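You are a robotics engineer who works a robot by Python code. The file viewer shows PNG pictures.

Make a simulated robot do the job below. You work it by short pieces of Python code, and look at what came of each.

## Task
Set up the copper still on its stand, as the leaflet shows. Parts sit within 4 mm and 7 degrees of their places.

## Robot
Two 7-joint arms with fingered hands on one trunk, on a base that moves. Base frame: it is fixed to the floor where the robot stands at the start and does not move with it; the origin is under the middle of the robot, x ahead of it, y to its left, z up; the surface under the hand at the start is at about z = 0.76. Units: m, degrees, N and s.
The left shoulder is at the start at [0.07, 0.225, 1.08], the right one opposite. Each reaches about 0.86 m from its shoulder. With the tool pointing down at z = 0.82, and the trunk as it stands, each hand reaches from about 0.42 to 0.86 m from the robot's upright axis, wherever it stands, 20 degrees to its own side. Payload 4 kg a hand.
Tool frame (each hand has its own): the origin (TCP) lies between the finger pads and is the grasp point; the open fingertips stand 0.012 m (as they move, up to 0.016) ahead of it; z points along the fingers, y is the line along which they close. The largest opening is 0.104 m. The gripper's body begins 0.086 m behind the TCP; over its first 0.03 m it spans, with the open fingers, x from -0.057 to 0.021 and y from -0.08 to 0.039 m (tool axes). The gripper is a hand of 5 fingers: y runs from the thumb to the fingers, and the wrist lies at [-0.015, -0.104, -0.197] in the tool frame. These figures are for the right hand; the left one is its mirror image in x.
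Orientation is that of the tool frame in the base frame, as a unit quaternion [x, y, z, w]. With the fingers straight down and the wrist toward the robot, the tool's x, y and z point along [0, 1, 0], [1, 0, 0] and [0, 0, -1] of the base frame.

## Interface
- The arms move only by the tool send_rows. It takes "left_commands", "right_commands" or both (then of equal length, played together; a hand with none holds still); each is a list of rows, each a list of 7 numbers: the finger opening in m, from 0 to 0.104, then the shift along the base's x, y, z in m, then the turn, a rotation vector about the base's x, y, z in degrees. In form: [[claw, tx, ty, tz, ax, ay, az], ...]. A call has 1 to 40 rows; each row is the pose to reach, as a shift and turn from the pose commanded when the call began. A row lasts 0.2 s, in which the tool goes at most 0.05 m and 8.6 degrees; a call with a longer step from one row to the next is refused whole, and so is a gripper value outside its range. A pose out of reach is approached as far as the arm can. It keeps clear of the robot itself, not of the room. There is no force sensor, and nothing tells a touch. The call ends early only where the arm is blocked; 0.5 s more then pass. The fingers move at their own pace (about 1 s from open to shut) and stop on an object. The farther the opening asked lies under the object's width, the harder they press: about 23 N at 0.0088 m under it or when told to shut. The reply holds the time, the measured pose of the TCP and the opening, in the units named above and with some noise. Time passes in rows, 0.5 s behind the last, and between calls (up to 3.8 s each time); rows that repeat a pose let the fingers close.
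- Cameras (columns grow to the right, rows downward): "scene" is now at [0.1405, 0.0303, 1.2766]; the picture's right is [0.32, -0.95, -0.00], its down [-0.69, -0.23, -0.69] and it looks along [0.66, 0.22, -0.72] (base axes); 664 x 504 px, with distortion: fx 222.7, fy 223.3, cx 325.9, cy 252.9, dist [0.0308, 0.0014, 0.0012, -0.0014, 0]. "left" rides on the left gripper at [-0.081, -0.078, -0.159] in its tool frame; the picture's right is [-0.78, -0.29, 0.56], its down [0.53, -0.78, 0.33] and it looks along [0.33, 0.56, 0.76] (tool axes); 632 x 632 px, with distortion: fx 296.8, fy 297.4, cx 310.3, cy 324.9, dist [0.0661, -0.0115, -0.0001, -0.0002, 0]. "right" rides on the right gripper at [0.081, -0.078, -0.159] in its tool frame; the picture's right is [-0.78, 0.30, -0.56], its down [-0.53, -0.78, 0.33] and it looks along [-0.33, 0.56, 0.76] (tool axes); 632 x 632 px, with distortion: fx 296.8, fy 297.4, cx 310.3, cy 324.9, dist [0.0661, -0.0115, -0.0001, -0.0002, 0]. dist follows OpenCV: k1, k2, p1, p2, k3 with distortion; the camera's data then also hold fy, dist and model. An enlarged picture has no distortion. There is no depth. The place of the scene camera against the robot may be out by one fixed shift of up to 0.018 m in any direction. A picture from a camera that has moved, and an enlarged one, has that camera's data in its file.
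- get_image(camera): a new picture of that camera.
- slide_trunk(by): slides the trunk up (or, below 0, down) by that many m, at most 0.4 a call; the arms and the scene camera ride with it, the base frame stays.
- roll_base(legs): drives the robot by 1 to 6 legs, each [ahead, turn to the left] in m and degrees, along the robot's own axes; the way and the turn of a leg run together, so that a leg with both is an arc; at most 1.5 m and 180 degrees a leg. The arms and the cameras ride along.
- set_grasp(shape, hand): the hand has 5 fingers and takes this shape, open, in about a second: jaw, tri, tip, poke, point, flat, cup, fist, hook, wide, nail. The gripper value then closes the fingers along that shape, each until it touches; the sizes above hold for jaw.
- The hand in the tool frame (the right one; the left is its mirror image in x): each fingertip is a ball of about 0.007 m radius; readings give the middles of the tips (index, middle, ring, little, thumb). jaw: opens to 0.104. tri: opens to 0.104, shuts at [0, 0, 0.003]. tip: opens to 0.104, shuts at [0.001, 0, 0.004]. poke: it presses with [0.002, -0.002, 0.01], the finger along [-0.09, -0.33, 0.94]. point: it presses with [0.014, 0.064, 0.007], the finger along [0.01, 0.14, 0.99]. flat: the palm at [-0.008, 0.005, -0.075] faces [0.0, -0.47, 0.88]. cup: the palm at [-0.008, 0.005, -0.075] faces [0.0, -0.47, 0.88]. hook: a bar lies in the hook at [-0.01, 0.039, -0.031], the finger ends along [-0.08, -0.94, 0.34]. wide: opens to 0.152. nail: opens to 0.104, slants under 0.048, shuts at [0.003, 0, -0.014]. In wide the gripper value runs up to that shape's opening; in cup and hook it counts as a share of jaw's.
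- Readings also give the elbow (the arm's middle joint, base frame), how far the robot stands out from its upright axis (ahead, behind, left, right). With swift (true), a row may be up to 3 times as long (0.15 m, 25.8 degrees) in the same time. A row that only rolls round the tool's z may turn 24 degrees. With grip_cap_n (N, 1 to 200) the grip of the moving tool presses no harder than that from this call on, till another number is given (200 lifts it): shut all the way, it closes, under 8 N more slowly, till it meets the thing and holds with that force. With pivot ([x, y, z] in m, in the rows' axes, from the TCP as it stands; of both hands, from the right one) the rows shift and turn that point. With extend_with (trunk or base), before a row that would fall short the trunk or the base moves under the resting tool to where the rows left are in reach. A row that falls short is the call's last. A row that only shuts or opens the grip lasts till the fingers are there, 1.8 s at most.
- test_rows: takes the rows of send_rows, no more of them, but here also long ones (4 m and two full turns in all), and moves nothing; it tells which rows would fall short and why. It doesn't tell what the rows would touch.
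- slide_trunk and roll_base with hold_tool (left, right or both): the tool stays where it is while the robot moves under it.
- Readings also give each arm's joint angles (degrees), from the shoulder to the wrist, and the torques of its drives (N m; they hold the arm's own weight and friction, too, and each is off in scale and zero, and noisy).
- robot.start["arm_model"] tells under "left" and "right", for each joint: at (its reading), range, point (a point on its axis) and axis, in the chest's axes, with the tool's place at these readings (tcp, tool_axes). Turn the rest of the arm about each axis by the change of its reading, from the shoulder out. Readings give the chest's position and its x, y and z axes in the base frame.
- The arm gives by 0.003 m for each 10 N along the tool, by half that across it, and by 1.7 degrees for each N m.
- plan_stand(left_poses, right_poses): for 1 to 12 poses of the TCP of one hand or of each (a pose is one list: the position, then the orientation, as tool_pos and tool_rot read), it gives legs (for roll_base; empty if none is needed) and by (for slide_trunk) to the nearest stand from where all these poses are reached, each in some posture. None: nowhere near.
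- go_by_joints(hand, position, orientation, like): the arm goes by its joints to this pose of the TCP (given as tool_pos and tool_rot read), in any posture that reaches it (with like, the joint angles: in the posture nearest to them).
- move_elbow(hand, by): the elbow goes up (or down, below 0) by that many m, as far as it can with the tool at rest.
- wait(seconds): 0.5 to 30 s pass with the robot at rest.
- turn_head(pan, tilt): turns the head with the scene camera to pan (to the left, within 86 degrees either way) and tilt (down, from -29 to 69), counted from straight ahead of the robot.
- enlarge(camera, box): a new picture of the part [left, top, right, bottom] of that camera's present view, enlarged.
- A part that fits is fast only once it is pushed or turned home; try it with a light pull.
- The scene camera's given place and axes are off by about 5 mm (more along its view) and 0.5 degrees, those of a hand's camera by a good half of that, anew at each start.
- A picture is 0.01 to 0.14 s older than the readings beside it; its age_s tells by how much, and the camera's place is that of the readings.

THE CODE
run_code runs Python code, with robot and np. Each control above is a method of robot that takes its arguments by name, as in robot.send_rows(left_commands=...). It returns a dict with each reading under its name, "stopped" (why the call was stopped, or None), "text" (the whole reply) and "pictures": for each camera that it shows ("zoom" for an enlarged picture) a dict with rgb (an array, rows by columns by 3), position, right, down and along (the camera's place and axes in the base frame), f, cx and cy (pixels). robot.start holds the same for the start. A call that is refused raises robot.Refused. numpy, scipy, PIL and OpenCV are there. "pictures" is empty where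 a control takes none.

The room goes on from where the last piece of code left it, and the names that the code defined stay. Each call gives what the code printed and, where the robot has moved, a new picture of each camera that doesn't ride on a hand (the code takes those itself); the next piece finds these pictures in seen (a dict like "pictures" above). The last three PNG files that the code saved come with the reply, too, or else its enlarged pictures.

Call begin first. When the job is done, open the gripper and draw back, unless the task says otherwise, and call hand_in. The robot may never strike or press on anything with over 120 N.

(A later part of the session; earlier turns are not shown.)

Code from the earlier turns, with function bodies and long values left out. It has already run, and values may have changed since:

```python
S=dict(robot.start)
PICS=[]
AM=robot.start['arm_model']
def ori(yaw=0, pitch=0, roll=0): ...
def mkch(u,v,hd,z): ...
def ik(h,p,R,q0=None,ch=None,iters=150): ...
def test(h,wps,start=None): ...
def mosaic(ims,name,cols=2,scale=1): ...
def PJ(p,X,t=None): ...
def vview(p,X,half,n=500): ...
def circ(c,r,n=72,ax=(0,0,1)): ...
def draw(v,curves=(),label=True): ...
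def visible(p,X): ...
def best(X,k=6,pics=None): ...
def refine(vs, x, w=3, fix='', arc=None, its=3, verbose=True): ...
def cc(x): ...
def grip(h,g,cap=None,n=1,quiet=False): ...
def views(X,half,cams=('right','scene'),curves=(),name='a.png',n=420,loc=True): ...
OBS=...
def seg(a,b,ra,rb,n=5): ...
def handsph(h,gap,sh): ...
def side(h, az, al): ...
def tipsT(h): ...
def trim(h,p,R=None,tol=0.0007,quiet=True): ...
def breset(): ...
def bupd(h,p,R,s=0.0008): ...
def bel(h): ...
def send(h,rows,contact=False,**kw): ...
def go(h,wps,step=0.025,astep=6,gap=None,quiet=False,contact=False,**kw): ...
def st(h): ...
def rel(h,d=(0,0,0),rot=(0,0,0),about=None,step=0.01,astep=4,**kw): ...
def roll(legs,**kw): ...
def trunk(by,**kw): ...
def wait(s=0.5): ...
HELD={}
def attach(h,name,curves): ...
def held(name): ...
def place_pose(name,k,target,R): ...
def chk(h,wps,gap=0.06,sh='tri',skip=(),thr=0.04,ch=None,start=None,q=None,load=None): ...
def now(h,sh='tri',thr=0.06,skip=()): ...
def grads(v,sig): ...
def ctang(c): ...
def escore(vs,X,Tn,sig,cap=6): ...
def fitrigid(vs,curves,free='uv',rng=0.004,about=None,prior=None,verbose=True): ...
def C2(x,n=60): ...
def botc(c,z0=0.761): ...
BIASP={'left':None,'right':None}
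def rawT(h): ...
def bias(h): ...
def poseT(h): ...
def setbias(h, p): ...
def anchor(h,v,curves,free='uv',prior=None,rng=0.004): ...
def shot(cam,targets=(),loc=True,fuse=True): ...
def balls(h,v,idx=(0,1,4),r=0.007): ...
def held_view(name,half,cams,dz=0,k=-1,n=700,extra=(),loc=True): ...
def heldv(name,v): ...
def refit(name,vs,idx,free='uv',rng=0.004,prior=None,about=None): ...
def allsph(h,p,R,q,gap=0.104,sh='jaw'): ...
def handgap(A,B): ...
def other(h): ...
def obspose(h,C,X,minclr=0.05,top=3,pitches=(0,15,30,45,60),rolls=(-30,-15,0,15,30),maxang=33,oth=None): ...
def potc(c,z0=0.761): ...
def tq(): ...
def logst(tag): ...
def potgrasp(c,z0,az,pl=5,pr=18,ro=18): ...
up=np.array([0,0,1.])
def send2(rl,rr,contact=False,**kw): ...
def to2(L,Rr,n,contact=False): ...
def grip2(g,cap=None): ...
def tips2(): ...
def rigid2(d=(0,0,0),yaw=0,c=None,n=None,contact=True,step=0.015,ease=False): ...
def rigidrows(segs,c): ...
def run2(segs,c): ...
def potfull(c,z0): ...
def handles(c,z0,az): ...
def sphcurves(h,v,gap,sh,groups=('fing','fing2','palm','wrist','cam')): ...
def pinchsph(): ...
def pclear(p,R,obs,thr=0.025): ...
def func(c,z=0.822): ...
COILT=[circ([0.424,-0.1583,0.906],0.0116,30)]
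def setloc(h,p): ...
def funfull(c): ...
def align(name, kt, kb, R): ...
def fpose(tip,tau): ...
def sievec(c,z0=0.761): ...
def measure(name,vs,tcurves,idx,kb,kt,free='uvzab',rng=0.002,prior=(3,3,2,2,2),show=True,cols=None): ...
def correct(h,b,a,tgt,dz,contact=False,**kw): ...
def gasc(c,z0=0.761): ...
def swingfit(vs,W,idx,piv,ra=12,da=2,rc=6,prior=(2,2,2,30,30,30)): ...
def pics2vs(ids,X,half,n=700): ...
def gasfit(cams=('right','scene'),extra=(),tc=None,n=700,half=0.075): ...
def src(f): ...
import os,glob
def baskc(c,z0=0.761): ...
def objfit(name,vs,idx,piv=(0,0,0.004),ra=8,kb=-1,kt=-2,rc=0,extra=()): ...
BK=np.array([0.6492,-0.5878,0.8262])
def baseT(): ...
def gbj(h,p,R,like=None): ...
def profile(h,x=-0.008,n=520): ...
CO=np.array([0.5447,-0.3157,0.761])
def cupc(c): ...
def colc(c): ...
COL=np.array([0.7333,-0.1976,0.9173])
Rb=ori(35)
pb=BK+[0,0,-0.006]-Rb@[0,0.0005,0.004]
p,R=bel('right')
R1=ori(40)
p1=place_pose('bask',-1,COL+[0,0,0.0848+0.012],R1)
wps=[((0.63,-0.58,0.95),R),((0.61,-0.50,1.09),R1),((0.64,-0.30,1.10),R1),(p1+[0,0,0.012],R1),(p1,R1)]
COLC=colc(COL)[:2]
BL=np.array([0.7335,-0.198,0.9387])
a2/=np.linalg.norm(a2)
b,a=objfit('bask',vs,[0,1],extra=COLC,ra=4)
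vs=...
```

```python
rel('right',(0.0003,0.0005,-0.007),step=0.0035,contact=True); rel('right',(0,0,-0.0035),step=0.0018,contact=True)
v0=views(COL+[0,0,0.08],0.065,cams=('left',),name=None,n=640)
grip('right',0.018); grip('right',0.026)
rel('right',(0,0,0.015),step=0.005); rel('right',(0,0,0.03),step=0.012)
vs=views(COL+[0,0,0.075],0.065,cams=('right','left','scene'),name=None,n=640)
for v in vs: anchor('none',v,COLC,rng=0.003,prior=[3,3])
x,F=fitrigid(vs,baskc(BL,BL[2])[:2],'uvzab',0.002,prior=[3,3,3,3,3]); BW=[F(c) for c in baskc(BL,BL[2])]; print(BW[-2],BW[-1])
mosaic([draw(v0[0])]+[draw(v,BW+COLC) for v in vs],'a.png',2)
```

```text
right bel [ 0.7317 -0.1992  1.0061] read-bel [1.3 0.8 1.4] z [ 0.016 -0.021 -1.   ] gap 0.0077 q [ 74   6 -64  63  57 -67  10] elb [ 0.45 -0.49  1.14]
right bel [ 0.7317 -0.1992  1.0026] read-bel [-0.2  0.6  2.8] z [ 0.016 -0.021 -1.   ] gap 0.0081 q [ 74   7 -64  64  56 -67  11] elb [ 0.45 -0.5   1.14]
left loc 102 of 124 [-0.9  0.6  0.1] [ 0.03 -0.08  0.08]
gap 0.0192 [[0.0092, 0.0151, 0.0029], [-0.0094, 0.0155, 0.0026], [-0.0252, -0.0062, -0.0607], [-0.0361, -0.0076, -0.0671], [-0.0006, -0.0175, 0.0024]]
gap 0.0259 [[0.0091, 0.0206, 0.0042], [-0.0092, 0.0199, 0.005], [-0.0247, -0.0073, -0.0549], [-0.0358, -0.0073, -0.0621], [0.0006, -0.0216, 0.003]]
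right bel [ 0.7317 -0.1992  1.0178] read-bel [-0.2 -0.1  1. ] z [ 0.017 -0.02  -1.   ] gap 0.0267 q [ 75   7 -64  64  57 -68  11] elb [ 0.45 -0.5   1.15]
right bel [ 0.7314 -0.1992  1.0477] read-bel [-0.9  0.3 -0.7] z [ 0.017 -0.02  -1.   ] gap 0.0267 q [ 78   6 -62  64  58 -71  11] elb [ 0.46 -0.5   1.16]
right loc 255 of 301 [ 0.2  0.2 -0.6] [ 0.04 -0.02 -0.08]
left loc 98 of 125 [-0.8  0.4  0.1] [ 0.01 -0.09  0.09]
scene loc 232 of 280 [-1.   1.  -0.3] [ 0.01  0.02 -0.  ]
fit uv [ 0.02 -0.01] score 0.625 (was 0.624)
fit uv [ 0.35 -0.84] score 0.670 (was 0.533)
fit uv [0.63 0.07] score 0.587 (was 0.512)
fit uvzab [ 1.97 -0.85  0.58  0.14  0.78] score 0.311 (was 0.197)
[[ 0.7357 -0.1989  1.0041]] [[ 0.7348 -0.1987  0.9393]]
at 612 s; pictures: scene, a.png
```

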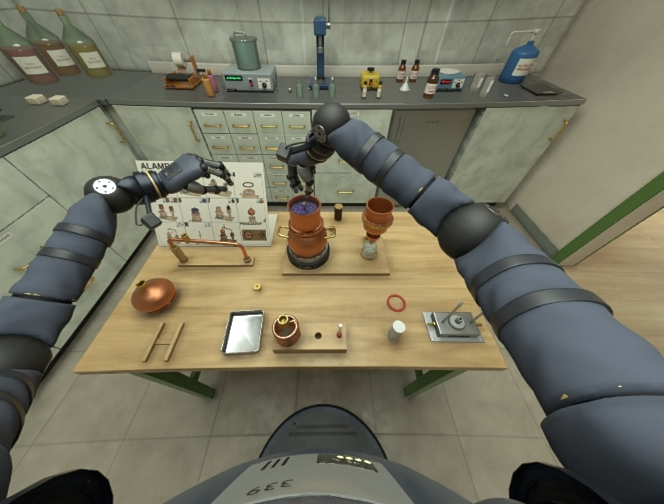

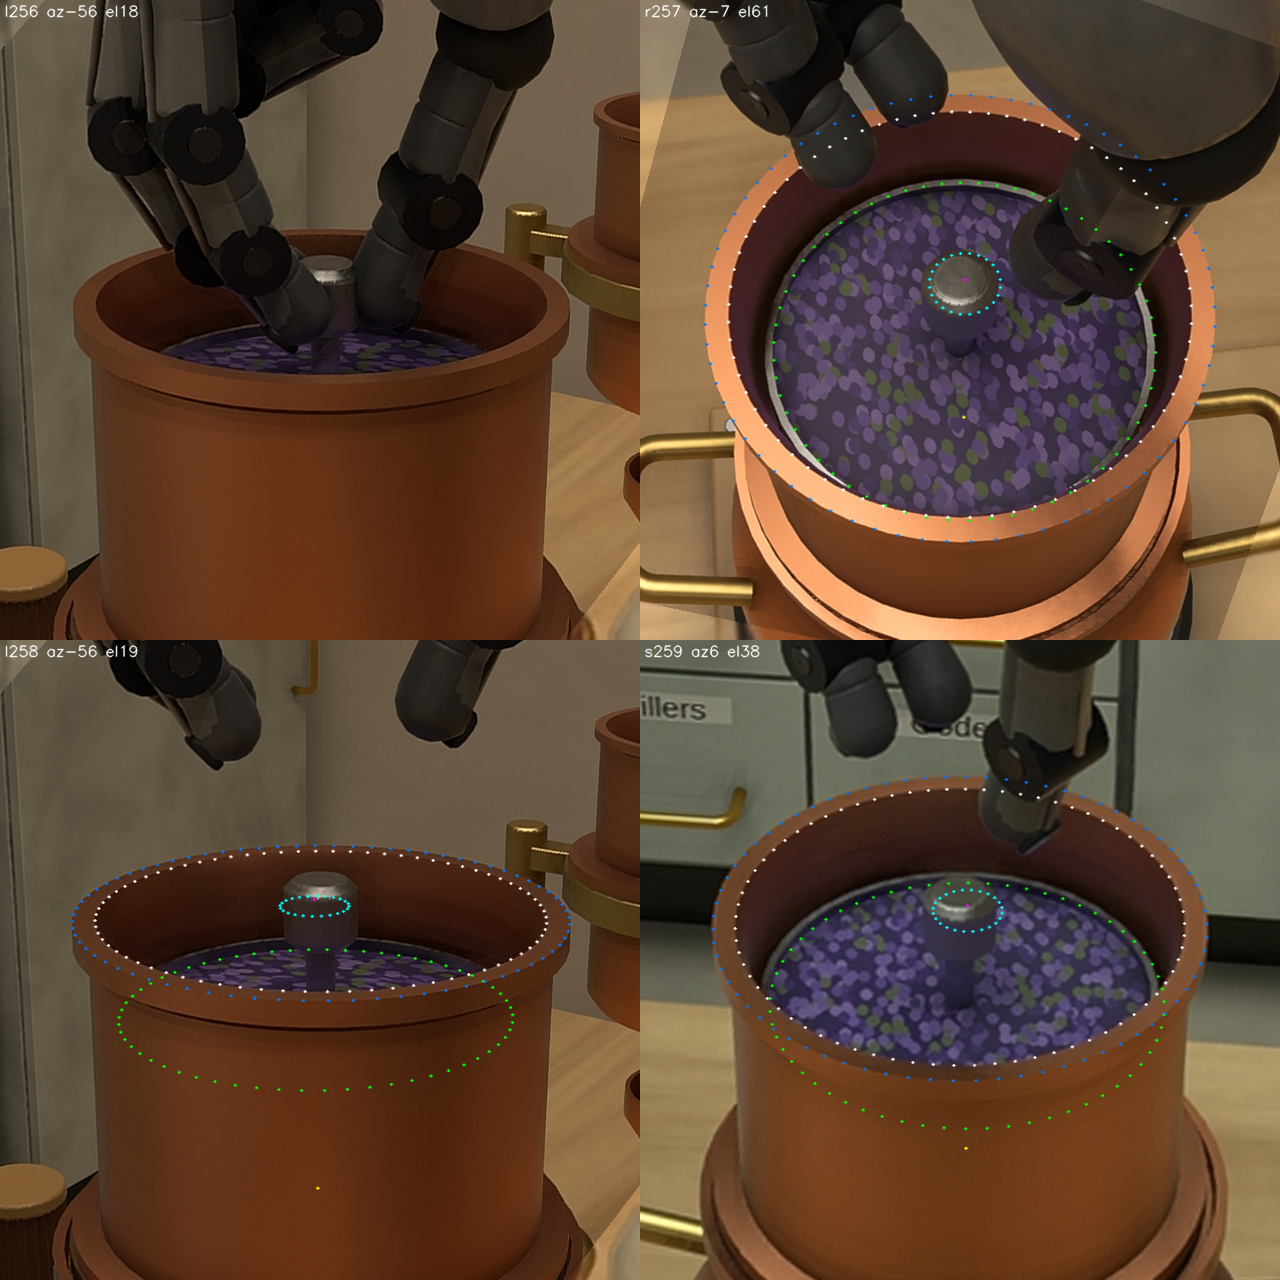

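```python
c1=np.array([0.7333,-0.1976,0.9420]); x,F=fitrigid(vs,baskc(c1,c1[2])[:1],'uvzab',0.001,prior=[3,3,3,3,3]); BW=[F(c) for c in baskc(c1,c1[2])]; print(BW[-2],BW[-1])
ims=[draw(v,BW) for v in vs]
PP=[PICS[i] for i in (195,196,215)]; V=[vview(p,CO+[0,0,0.022],0.05,640) for p in PP]
for z in (0.7824,0.785): x=refine(V,[0.5447,-0.3157,z,0.031],w=4,arc='near' if False else None)
ims+=[draw(v,[circ([0.5447,-0.3157,0.7824],0.031),circ([0.5447,-0.3157,0.7854],0.031),circ([0.5447,-0.3157,0.7854],0.045)]) for v in V]
mosaic(ims,'a.png',3)
```

```text
fit uvzab [ 1.23  0.21  0.98 -0.35  1.22] score 0.443 (was 0.292)
[[ 0.7351 -0.1972  1.0078]] [[ 0.7337 -0.1976  0.943 ]]
ref [ 0.5448 -0.3155  0.783   0.0307] inl 0.39
ref [ 0.5448 -0.3156  0.7869  0.0308] inl 0.42
at 612 s; pictures: a.png
```

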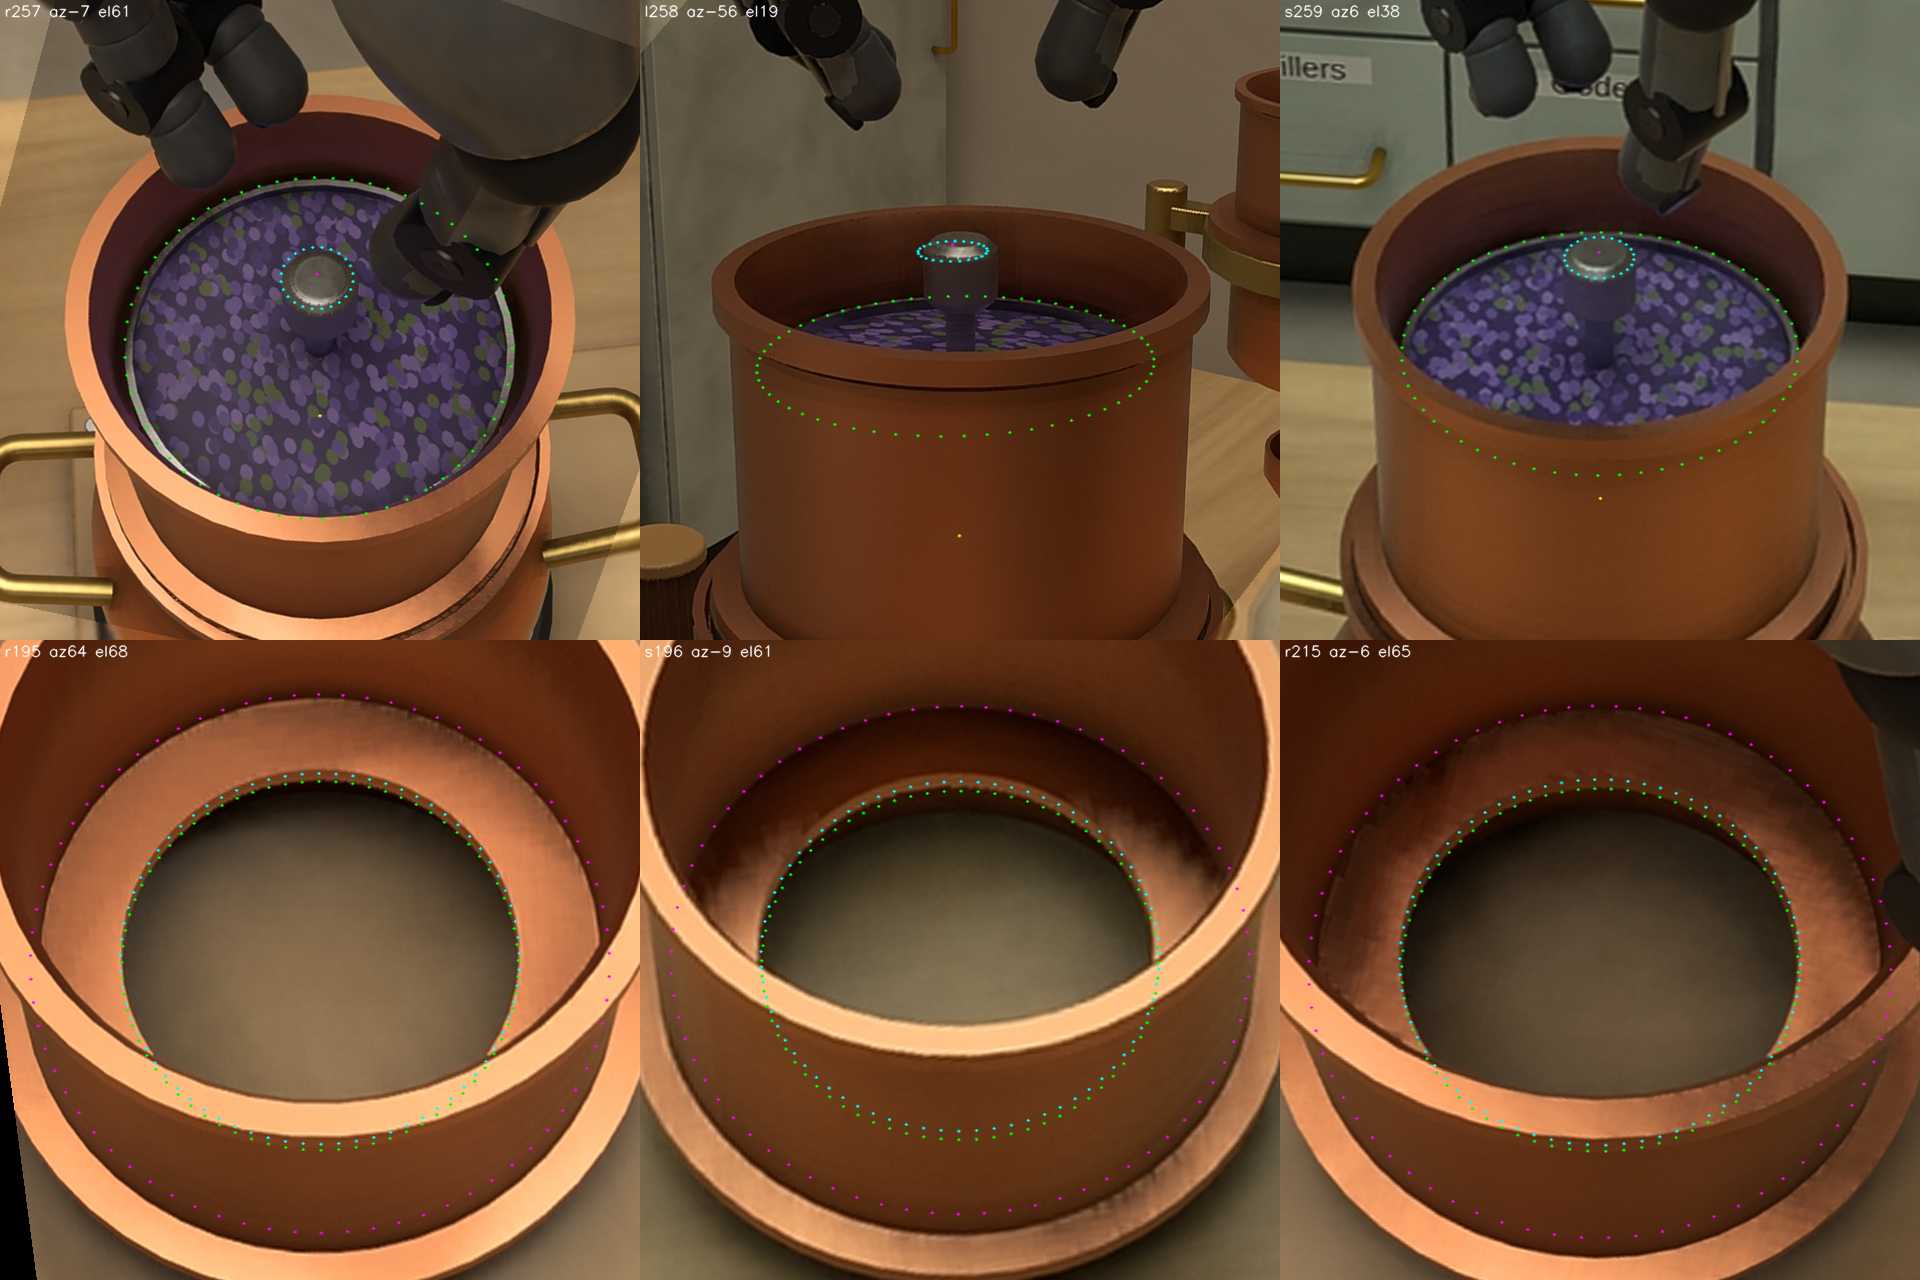

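```python
OBS['col']=(0.7333,-0.1976,0.053,0.93,1.009)
CL=np.array([0.424,-0.1583,0.794])
print([(c.mean(0).round(4),np.linalg.norm(c[0]-c.mean(0)).round(4)) for c in COILT])
L=[p for p in PICS if 'tiles' in p and 'C' in p and visible(p,CL+[0,0,0.05]) and any(True for t in p['tiles'])]
L=best(CL+[0,0,0.05],12)
vv=[vview(p,CL+[0,0,0.05],0.08,480) for p in L]
mosaic([draw(v,list(COILT)+[circ(CL,0.0332)]) for v in vv],'a.png',4)
```

```text
[(array([ 0.424 , -0.1583,  0.906 ]), np.float64(0.0116))]
at 612 s; pictures: a.png
```

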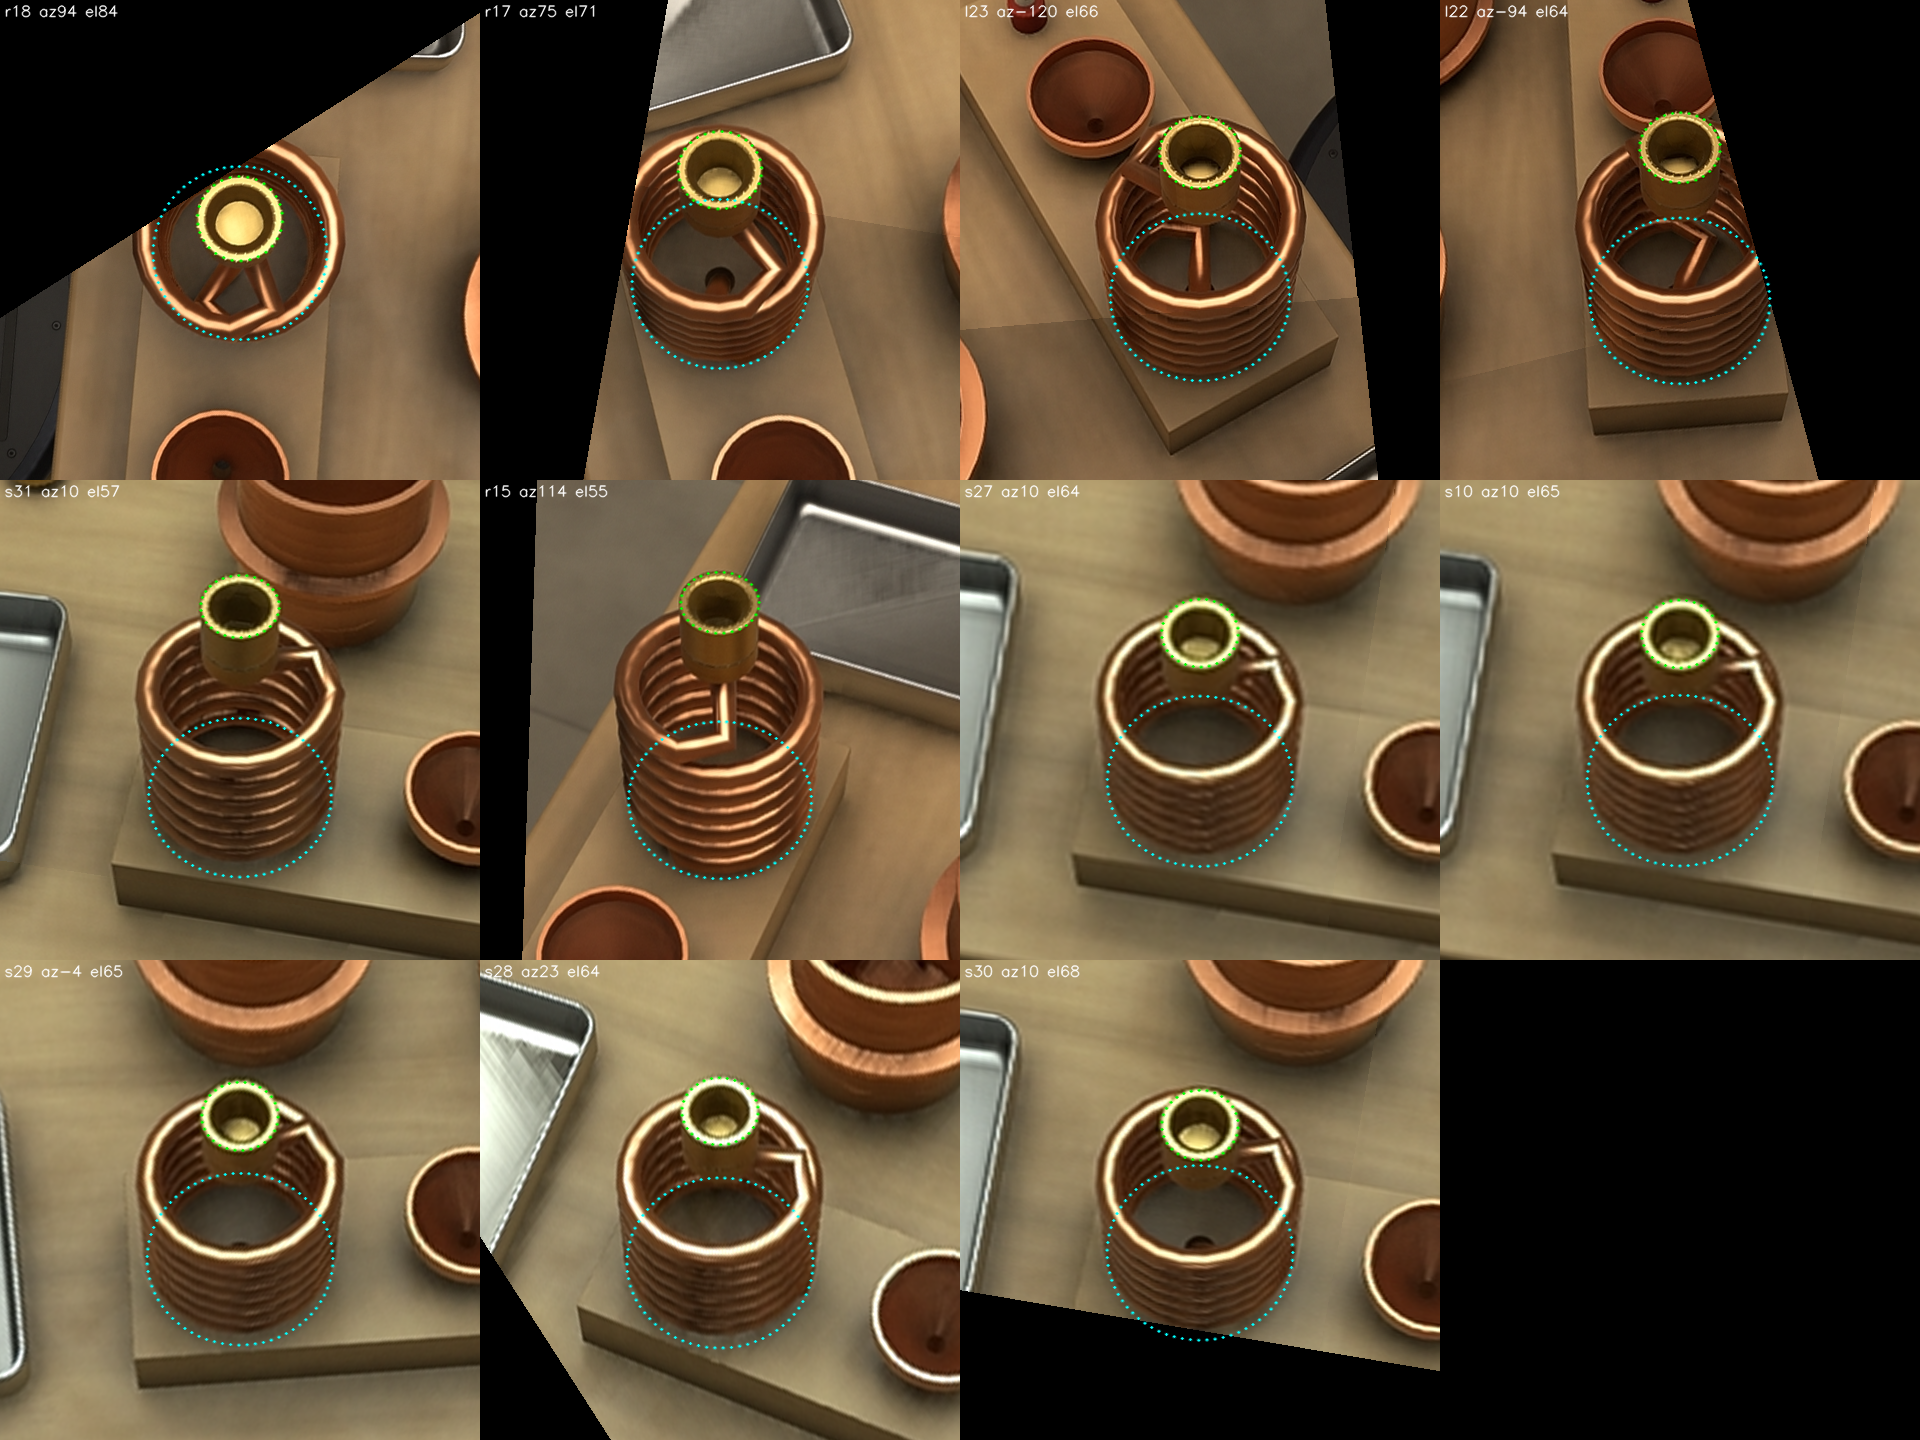

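```python
print(AM['right']['range'])
for (u,z) in [(0.06,1.23),(0.06,1.33),(0.0,1.23),(0.0,1.33),(0.0,1.40)]:
    ch=mkch(u,-0.2535,0,z); print(u,z)
    for yaw in [35,50,65]:
        s=''
        for p in [(0.424,-0.158,0.90),(0.733,-0.4226,1.16),(0.733,-0.4226,1.02)]:
            q,e,ea=ik('right',p,ori(yaw),ch=ch,q0=[55,30,-60,100,55,-60,20]); s+=' %s e%.3f'%(q.round(0).astype(int).tolist(),e)
        print('  ',yaw,s)
```

```text
[[-66.0, 170.0], [-23.0, 147.0], [-147.0, 147.0], [2.0, 144.0], [-164.0, 164.0], [-115.0, 115.0], [-172.0, 172.0]]
0.06 1.23
   35  [58, 13, -90, 120, 25, -85, 68] e0.000 [92, 35, -70, 72, 84, -74, 1] e0.000 [73, 36, -64, 77, 72, -65, 1] e0.000
   50  [55, 17, -85, 119, 31, -76, 49] e0.000 [91, 32, -66, 64, 92, -77, -19] e0.000 [73, 34, -61, 69, 83, -68, -21] e0.000
   65  [54, 19, -81, 117, 40, -69, 29] e0.000 [91, 28, -64, 54, 99, -83, -39] e0.000 [74, 30, -59, 60, 91, -74, -42] e0.000
0.06 1.33
   35  [29, 13, -76, 109, 5, -77, 47] e0.000 [79, 36, -66, 77, 75, -68, 2] e0.000 [61, 33, -60, 73, 65, -58, -3] e0.000
   50  [33, 16, -76, 109, 16, -68, 33] e0.000 [78, 34, -63, 69, 85, -70, -20] e0.000 [62, 31, -57, 65, 77, -61, -27] e0.000
   65  [35, 18, -76, 107, 30, -62, 15] e0.000 [79, 30, -61, 60, 93, -76, -40] e0.000 [64, 27, -55, 55, 86, -68, -49] e0.000
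0.0 1.23
   35  [59, 14, -85, 111, 29, -78, 60] e0.000 [92, 23, -65, 48, 81, -75, -12] e0.000 [76, 25, -60, 55, 73, -65, -12] e0.000
   50  [57, 17, -81, 110, 36, -70, 40] e0.000 [93, 18, -60, 36, 87, -80, -34] e0.000 [77, 21, -57, 44, 82, -69, -35] e0.000
   65  [56, 18, -78, 107, 48, -64, 20] e0.000 [97, 9, -49, 13, 82, -87, -60] e0.005 [82, 13, -51, 24, 85, -77, -61] e0.000
0.0 1.33
   35  [37, 12, -76, 101, 13, -70, 46] e0.000 [81, 25, -62, 55, 75, -68, -11] e0.000 [66, 22, -57, 50, 69, -57, -17] e0.000
   50  [39, 15, -75, 100, 24, -63, 29] e0.000 [81, 21, -57, 44, 83, -72, -34] e0.000 [68, 18, -52, 37, 78, -62, -43] e0.000
   65  [41, 16, -74, 97, 38, -57, 9] e0.000 [86, 13, -53, 23, 86, -80, -59] e0.000 [77, 6, -42, 7, 79, -70, -75] e0.002
0.0 1.4
   35  [29, 10, -73, 90, 7, -60, 41] e0.000 [72, 24, -59, 54, 71, -63, -13] e0.000 [62, 18, -55, 40, 69, -50, -25] e0.000
   50  [31, 12, -73, 89, 20, -53, 23] e0.000 [74, 21, -56, 43, 80, -67, -37] e0.000 [66, 11, -47, 23, 77, -57, -56] e0.000
   65  [34, 13, -72, 86, 36, -49, 1] e0.000 [79, 12, -50, 22, 84, -75, -64] e0.000 [67, 11, -52, 20, 87, -64, -72] e0.022
at 612 s; pictures: none, as the robot has not moved
```

```python
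go('right',[((0.72,-0.21,1.08),ori(42)),((0.56,-0.25,1.06),ori(45))],step=0.03)
trunk(0.07); roll([[-0.03,0]]); BIASP['right']=None; BIASP['left']=None; breset()
CS=np.array([0.424,-0.1583,0.906]); Rk=ori(45); pk=CS+[0,0,-0.009]-Rk@[0,0.001,0.004]
wps=[(pk+[0.02,-0.01,0.12],Rk),(pk+[0,0,0.04],Rk),(pk,Rk)]
chk('right',wps,0.05,'tri',skip=('coils',),thr=0.05); print(test('right',wps)[:60])
B=allsph('right',pk,Rk,ik('right',pk,Rk)[0])
for C in [(0.45,0.14,0.96),(0.52,0.12,0.97),(0.42,0.16,1.0),(0.58,0.10,1.02)]:
    print(C); o=obspose('left',C,CS+[0,0,-0.03],oth=B,top=2,pitches=(0,15,30,45,60,75))
```

```text
right bel [ 0.5608 -0.2495  1.0601] read-bel [0.6 0.4 0. ] z [ 0.006  0.    -1.   ] gap 0.0268 q [ 70  26 -60 111  60 -83  30] elb [ 0.42 -0.61  1.13]
left T [0.7297 0.007  1.1396] z [ 0.568 -0.458 -0.684] y [ 0.355 -0.613  0.706] gap 0.0089 q [39.5, 45.9, -22.3, 82.2, 112.5, -44.8, -67.2] elb [0.293 0.207 1.123]
right T [ 0.5633 -0.2507  1.1275] z [ 0.004 -0.    -1.   ] y [0.705 0.709 0.003] gap 0.0268 q [70.3, 26.5, -60.5, 111.2, 60.4, -82.7, 29.6] elb [ 0.417 -0.608  1.197]
base T [ 0.0594 -0.2535] 0.2 chest z 1.2914 clock 615.1
left T [0.6984 0.006  1.1409] z [ 0.568 -0.459 -0.684] y [ 0.354 -0.614  0.706] gap 0.0089 q [39.5, 46.0, -22.3, 82.4, 112.4, -44.8, -67.0] elb [0.265 0.207 1.12 ]
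right T [ 0.5324 -0.2504  1.1298] z [ 0.007  0.    -1.   ] y [0.705 0.709 0.005] gap 0.0268 q [70.4, 26.4, -60.5, 111.2, 60.4, -82.8, 29.6] elb [ 0.392 -0.607  1.198]
base T [ 0.0306 -0.2473] 0.3 chest z 1.2921 clock 616.5
rows 11 ik err 0.0000 q [ 51.  17. -88. 110.  24. -68.  51.] [(18, 'coil', 'fing', 10)]
every row is in reach
right fingertips at the last pose, as 
(0.45, 0.14, 0.96)
(-105, 30, 30) [ 0.563 -0.008  0.915] [  22.   36.  -13.   69.  110.  -82. -117.] hand gap 0.088
(-90, 45, 0) [ 0.53  -0.025  0.903] [  28.   32.  -18.   53.  118.  -94. -103.] hand gap 0.068
(0.52, 0.12, 0.97)
(-105, 30, 0) [ 0.56  -0.04   0.872] [  48.   26.  -40.   32.  109.  -99. -114.] hand gap 0.058
(-105, 15, 0) [ 0.567 -0.011  0.838] [  48.   29.  -46.   39.  102.  -90. -112.] hand gap 0.091
(0.42, 0.16, 1.0)
(-75, 30, 0) [0.534 0.041 0.902] [ 18.  42. -13.  71. 112. -78. -90.] hand gap 0.118
(-90, 30, 15) [0.538 0.028 0.925] [  17.   42.  -12.   75.  112.  -79. -101.] hand gap 0.107
(0.58, 0.1, 1.02)
at 616 s; pictures: scene
```

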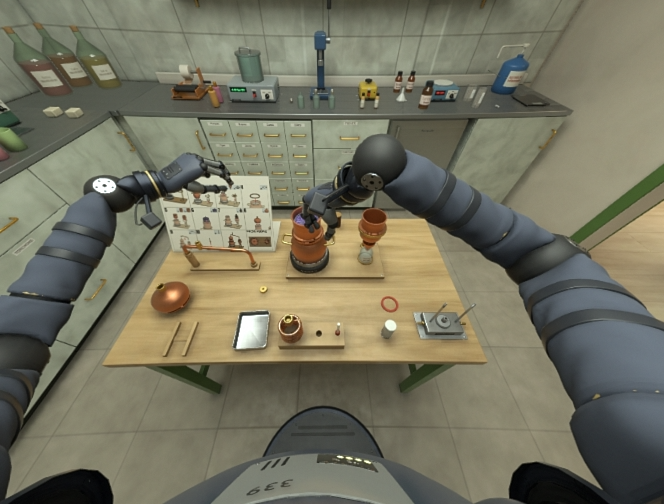

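```python
OL=((0.538,0.035,0.93),ori(-85,30,12)); wl=[((0.58,0.04,1.06),ori(-70,35,12)),OL]
chk('left',wl,0.01,'tri',thr=0.07); print(test('left',wl)[:60]); go('left',wl,step=0.03)
go('right',[w+(0.05,) for w in wps[:2]],step=0.025)
def sockc(c): 
    c=np.array(c,float); return [circ(c,0.0116,36),circ(c,0.0082,30)]
vs=views(CS+[0,0,-0.03],0.07,cams=('right','left','scene'),name=None,n=640)
anchor('right',vs[0],sockc(CS)[:1],rng=0.003)
mosaic([draw(v,sockc(CS)+balls('right',v)) for v in vs],'a.png',3)
```

```text
rows 10 ik err 0.0000 q [ 15.  39.  -4.  77. 106. -81. -95.] []
every row is in reach
left fingertips at the last pose, as n
left bel [0.5383 0.0342 0.929 ] read-bel [ 0.1 -0.3 -0.4] z [ 0.251 -0.472 -0.845] gap 0.0089 q [  19   49  -20   77  121  -71 -100] elb [0.19 0.22 1.09]
right bel [ 0.4228 -0.1595  0.9409] read-bel [-0.2 -0.2 -0.1] z [-0.002 -0.    -1.   ] gap 0.0491 q [ 51  16 -82 114  27 -75  47] elb [ 0.35 -0.55  1.09]
right loc 230 of 301 [ 1.1 -0.9  0.1] [-0.05 -0.02 -0.01]
left loc 40 of 51 [0.1 1.  0.4] [-0.01  0.04  0.03]
scene loc 264 of 316 [-0.7  0.7 -0.2] [-0.01  0.01 -0.  ]
fit uv [0.36 0.14] score 0.721 (was 0.577)
bias [ 0.2 -1.9  0.3] [ 1.2 -0.3  0. ]
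at 621 s; pictures: scene, a.png
```

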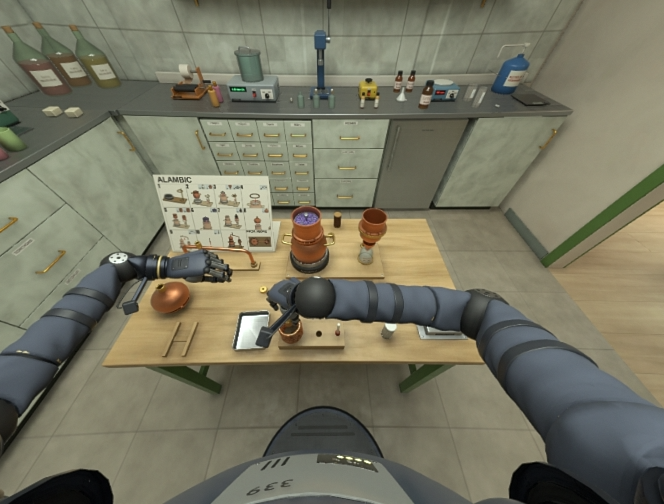

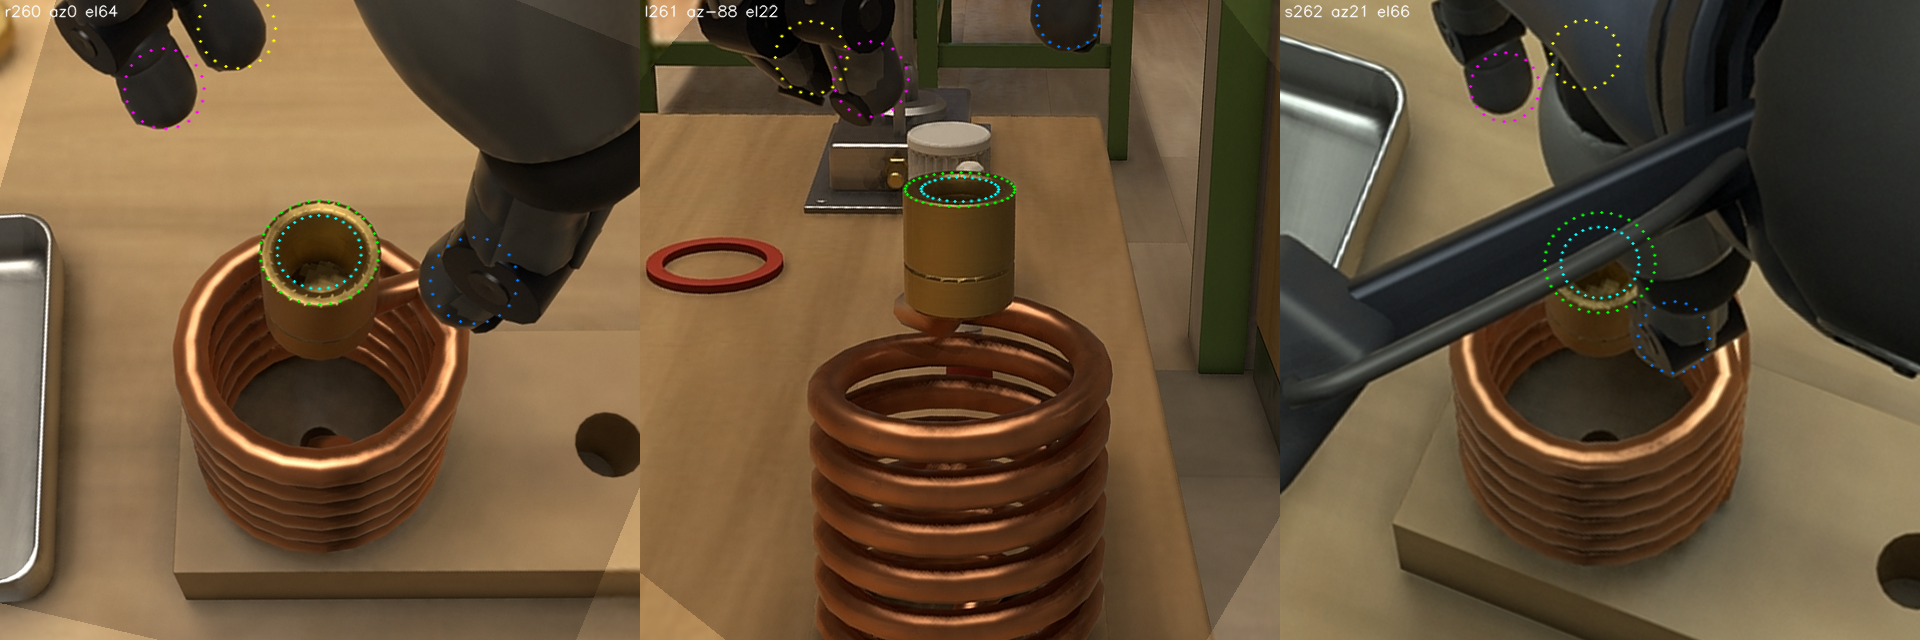

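```python
pk=CS+[0,0,-0.011]-Rk@[0,0.001,0.004]
go('right',[(pk+[0,0,0.012],Rk)],step=0.015); go('right',[(pk,Rk)],step=0.006)
v0=views(CS+[0,0,-0.01],0.04,cams=('right','left'),name=None,n=500)
x=anchor('right',v0[0],sockc(CS)[:1],rng=0.002)
if np.linalg.norm(bel('right')[0]-pk)>0.0007: go('right',[(pk,Rk)],step=0.003,contact=True)
grip('right',0.03,cap=12); grip('right',0.008,cap=12)
attach('right','coil',sockc(CS)+[circ(CS+[0,0,-0.025],0.0116,36),np.array([CS]),np.array([CS+[0,0,-0.112]])])
rel('right',(0,0,0.02),step=0.004,contact=True); rel('right',(0,0,0.05),step=0.008)
vs=views(CS+[0,0,0.0],0.095,cams=('right','left','scene'),name=None,n=800)
mosaic([draw(v,heldv('coil',v)) for v in vs[:2]],'a.png',2); print(S['right_finger_gap'])
```

```text
right bel [ 0.4233 -0.1588  0.9111] read-bel [0.  0.8 0.6] z [ 0.001  0.    -1.   ] gap 0.0491 q [ 48  16 -83 111  23 -72  47] elb [ 0.34 -0.55  1.08]
right bel [ 0.4233 -0.1589  0.8989] read-bel [ 0.2  0.5 -0.6] z [ 0.001 -0.001 -1.   ] gap 0.0491 q [ 48  16 -85 110  22 -70  48] elb [ 0.34 -0.55  1.08]
right loc 185 of 248 [ 0.6  1.1 -0.2] [-0.03 -0.08 -0.09]
left loc 40 of 50 [0.  0.3 0.2] [-0.01  0.04  0.03]
fit uv [-0.22 -0.12] score 0.722 (was 0.602)
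bias [ 1.6 -0.6  0.1] [ 1.  -0.2  0.4]
right bel [ 0.4233 -0.159   0.899 ] read-bel [ 0.5 -0.7  0.7] z [-0.  0. -1.] gap 0.0491 q [ 48  17 -85 110  23 -70  47] elb [ 0.34 -0.55  1.07]
gap 0.0291 [[0.0088, 0.0209, 0.004], [-0.0093, 0.0214, 0.0037], [-0.0247, -0.0073, -0.0549], [-0.0358, -0.0073, -0.0621], [0.0003, -0.0224, 0.0026]]
gap 0.0155 [[0.0084, 0.0148, 0.0041], [-0.0092, 0.0143, 0.0045], [-0.0251, -0.0076, -0.06], [-0.0359, -0.0078, -0.0656], [-0.0004, -0.0161, 0.0033]]
right bel [ 0.4233 -0.159   0.919 ] read-bel [ 0.6  0.4 -0.9] z [-0.  0. -1.] gap 0.0156 q [ 49  17 -83 112  25 -72  47] elb [ 0.34 -0.55  1.08]
right bel [ 0.423  -0.1591  0.9695] read-bel [-0.7 -0.3  1.3] z [ 0.    -0.001 -1.   ] gap 0.0158 q [ 53  16 -79 117  30 -79  47] elb [ 0.36 -0.55  1.1 ]
right loc 264 of 316 [-0.   0.1 -0.1] [ 0.03  0.02 -0.06]
left loc 35 of 51 [-0.2  0.3  0.1] [-0.03  0.04  0.02]
scene loc 259 of 310 [-0.6  0.9 -0.4] [-0.    0.02  0.01]
0.0158
at 630 s; pictures: scene, a.png
```

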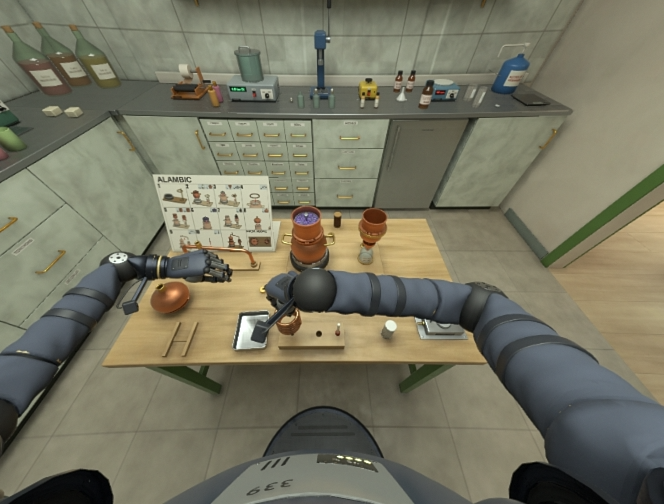

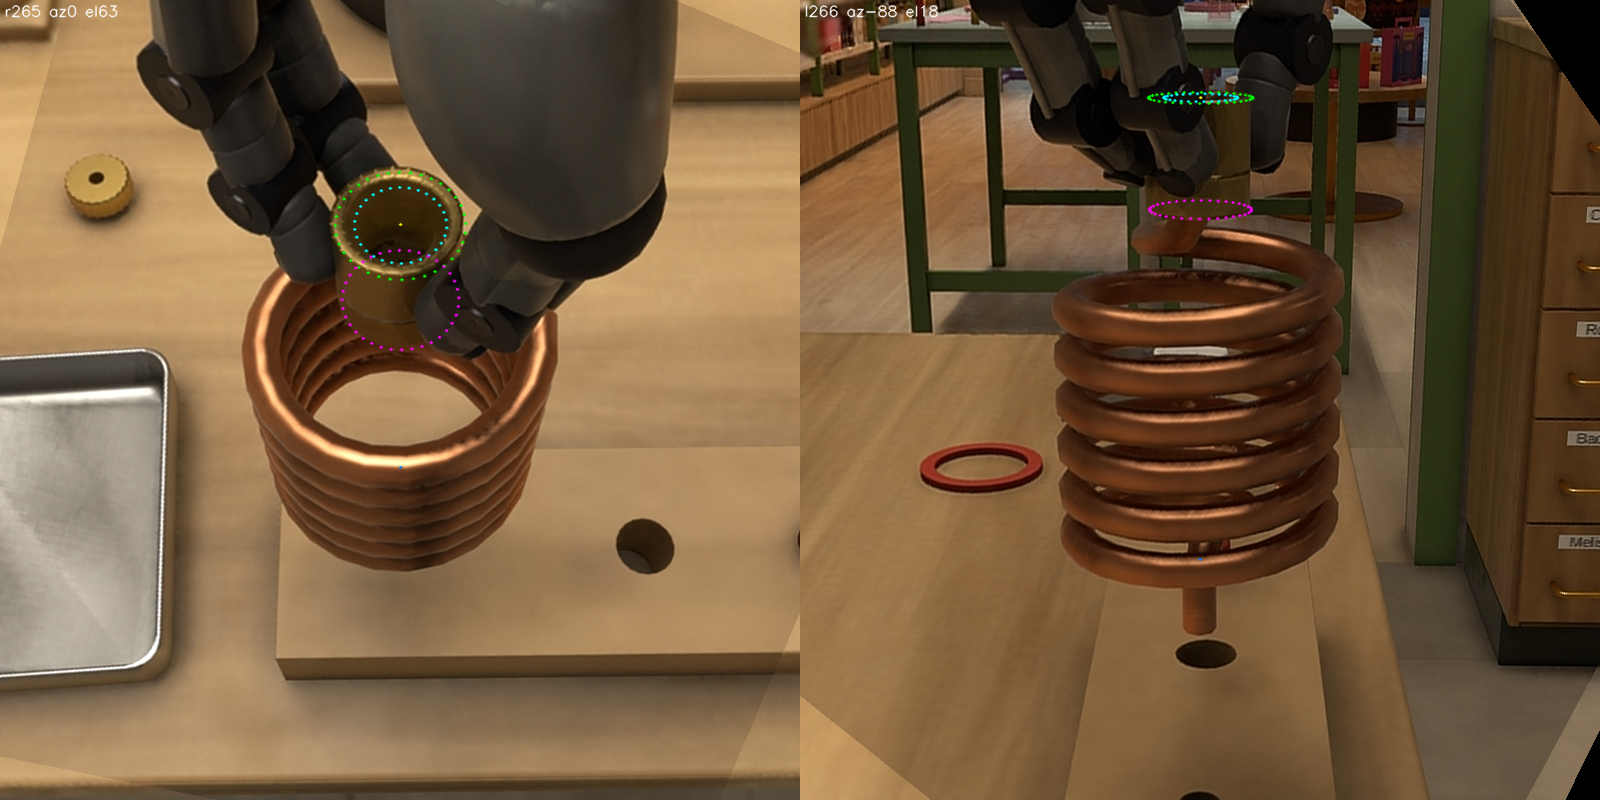

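```python
W=heldv('coil',vs[1]); top=W[3][0]
for L_ in [0.128,0.130,0.132,0.134]: print(L_,PJ(vs[1],np.array([top-[0,0,L_]]))[0])
p,R=bel('right'); h_,cs=HELD['coil']; top=held('coil')[3][0]
def coilc(top): 
    top=np.array(top,float); return sockc(top)+[circ(top+[0,0,-0.025],0.0116,36),circ(top+[0,0,-0.112],0.0332,40),circ(top+[0,0,-0.131],0.004,12),np.array([top]),np.array([top+[0,0,-0.131]])]
attach('right','coil',coilc(top)); OBS.pop('coil'); OBS.pop('coils')
CUPT=np.array([0.733,-0.4226,0.9999])
p1=place_pose('coil',-1,CUPT+[0,0,0.008],Rk); print(p1)
wps=[(p+[0.01,-0.01,0.07],Rk),((0.56,-0.33,1.15),Rk),(p1+[0,0,0.012],Rk),(p1,Rk)]
chk('right',wps,0.02,'tri',load='coil',thr=0.06); print(test('right',wps)[:60])
B=np.vstack([allsph('right',x,Rk,ik('right',x,Rk)[0]) for x in (p1,p1-[0,0,0.06],p1-[0,0,0.115])])
for C in [(0.62,-0.12,1.16),(0.66,-0.10,1.2),(0.58,-0.14,1.12),(0.62,-0.08,1.20)]:
    print(C); o=obspose('left',C,CUPT+[0,0,0.03],oth=B,top=2,pitches=(0,15,30,45,60,75))
```

```text
0.128 [400.0736 617.3955]
0.13 [400.0726 624.597 ]
0.132 [400.0716 631.7733]
0.134 [400.0706 638.9245]
[ 0.7324 -0.4234  1.1319]
rows 19 ik err 0.0000 q [ 82.  31. -67.  62.  86. -68. -18.] [(8, 'cup', 'LOAD', 18), (52, 'ring', 'LOAD', 18)]
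every row is in reach
right fingertips at the last pose, as 
(0.62, -0.12, 1.16)
(-90, 45, 15) [ 0.738 -0.266  1.122] [ 61.   6. -26.  43. 104. -67. -87.] hand gap 0.059
(-90, 30, 30) [ 0.767 -0.234  1.115] [ 61.  13. -36.  55.  94. -55. -83.] hand gap 0.074
(0.66, -0.1, 1.2)
(-90, 30, 15) [ 0.778 -0.232  1.125] [ 82.   0. -30.   7.  98. -74. -99.] hand gap 0.079
(-75, 30, 0) [ 0.774 -0.219  1.102] [ 81.   1. -31.   7.  97. -72. -86.] hand gap 0.091
(0.58, -0.14, 1.12)
(-75, 60, 15) [ 0.733 -0.256  1.121] [ 44.   7. -18.  64. 106. -50. -85.] hand gap 0.081
(-105, 60, 30) [ 0.691 -0.295  1.138] [ 49.   3. -17.  56. 111. -67. -95.] hand gap 0.068
(0.62, -0.08, 1.2)
(-90, 30, 15) [ 0.738 -0.212  1.125] [ 67.  14. -35.  47. 100. -71. -79.] hand gap 0.103
(-75, 30, 0) [ 0.734 -0.199  1.102] [ 65.  15. -36.  47.  99. -69. -66.] hand gap 0.113
at 630 s; pictures: scene
```

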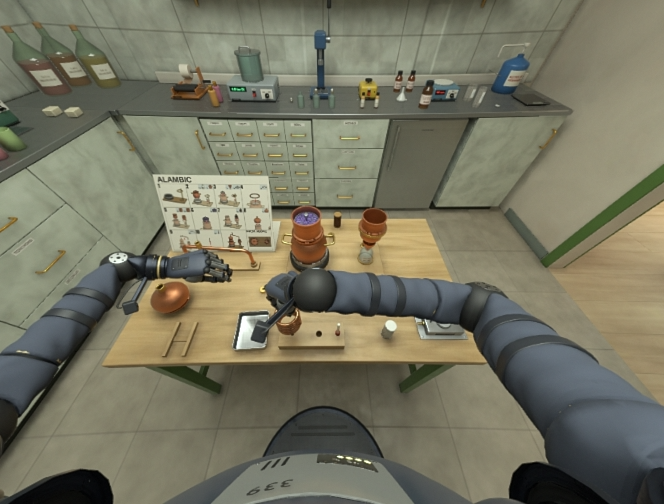

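```python
go('right',wps[:3],step=0.02)
OL=((0.725,-0.20,1.12),ori(-72,38,5)); wl=[((0.56,0.03,1.06),ori(-75,32,10)),((0.64,-0.08,1.13),OL[1]),OL]
chk('left',wl,0.01,'tri',thr=0.08); print(test('left',wl)[:60], handgap(allsph('left',*OL,ik('left',*OL)[0]),B))
go('left',wl,step=0.03)
go('right',wps[3:],step=0.006)
CUPC=[circ(CUPT,0.0409,60),circ(CUPT,0.0375,60)]
vs=views(CUPT+[0,0,0.06],0.095,cams=('right','left','scene'),name=None,n=640)
for v in vs: anchor('right' if v['cam']=='right' else 'none',v,CUPC,rng=0.003,prior=[3,3])
mosaic([draw(v,heldv('coil',v)+CUPC) for v in vs],'a.png',3); print(S['right_finger_gap'])
```

```text
right bel [ 0.7309 -0.4226  1.1435] read-bel [-0.9  0.5 -0.2] z [-0.001  0.001 -1.   ] gap 0.0158 q [ 77  28 -52  62  75 -76 -19] elb [ 0.4  -0.62  1.23]
rows 16 ik err 0.0000 q [ 54.  16. -24.  64.  91. -63. -61.] []
every row is in reach
left fingertips at the last pose, as n 0.11980295469845334
left bel [ 0.7241 -0.2017  1.121 ] read-bel [-0.6 -1.1  0.6] z [ 0.275 -0.555 -0.785] gap 0.0089 q [ 58  23 -38  65 104 -55 -62] elb [0.37 0.09 1.14]
right bel [ 0.7319 -0.4235  1.1318] read-bel [-0.7 -0.3 -0.2] z [-0.001  0.001 -1.   ] gap 0.0167 q [ 76  28 -54  62  76 -75 -19] elb [ 0.39 -0.62  1.23]
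right loc 147 of 189 [ 0.1  0.3 -0.8] [-0.01  0.06 -0.05]
left few matches 9
scene loc 192 of 239 [-0.7  0.7 -0.2] [-0.    0.    0.02]
fit uv [-0.04 -0.21] score 0.644 (was 0.642)
bias [ 0.8  1.4 -0.1] [ 1.1  0.2 -0.7]
fit uv [ 1.41 -1.93] score 0.691 (was 0.316)
fit uv [ 1.02 -0.2 ] score 0.617 (was 0.563)
0.0167
at 640 s; pictures: scene, a.png
```

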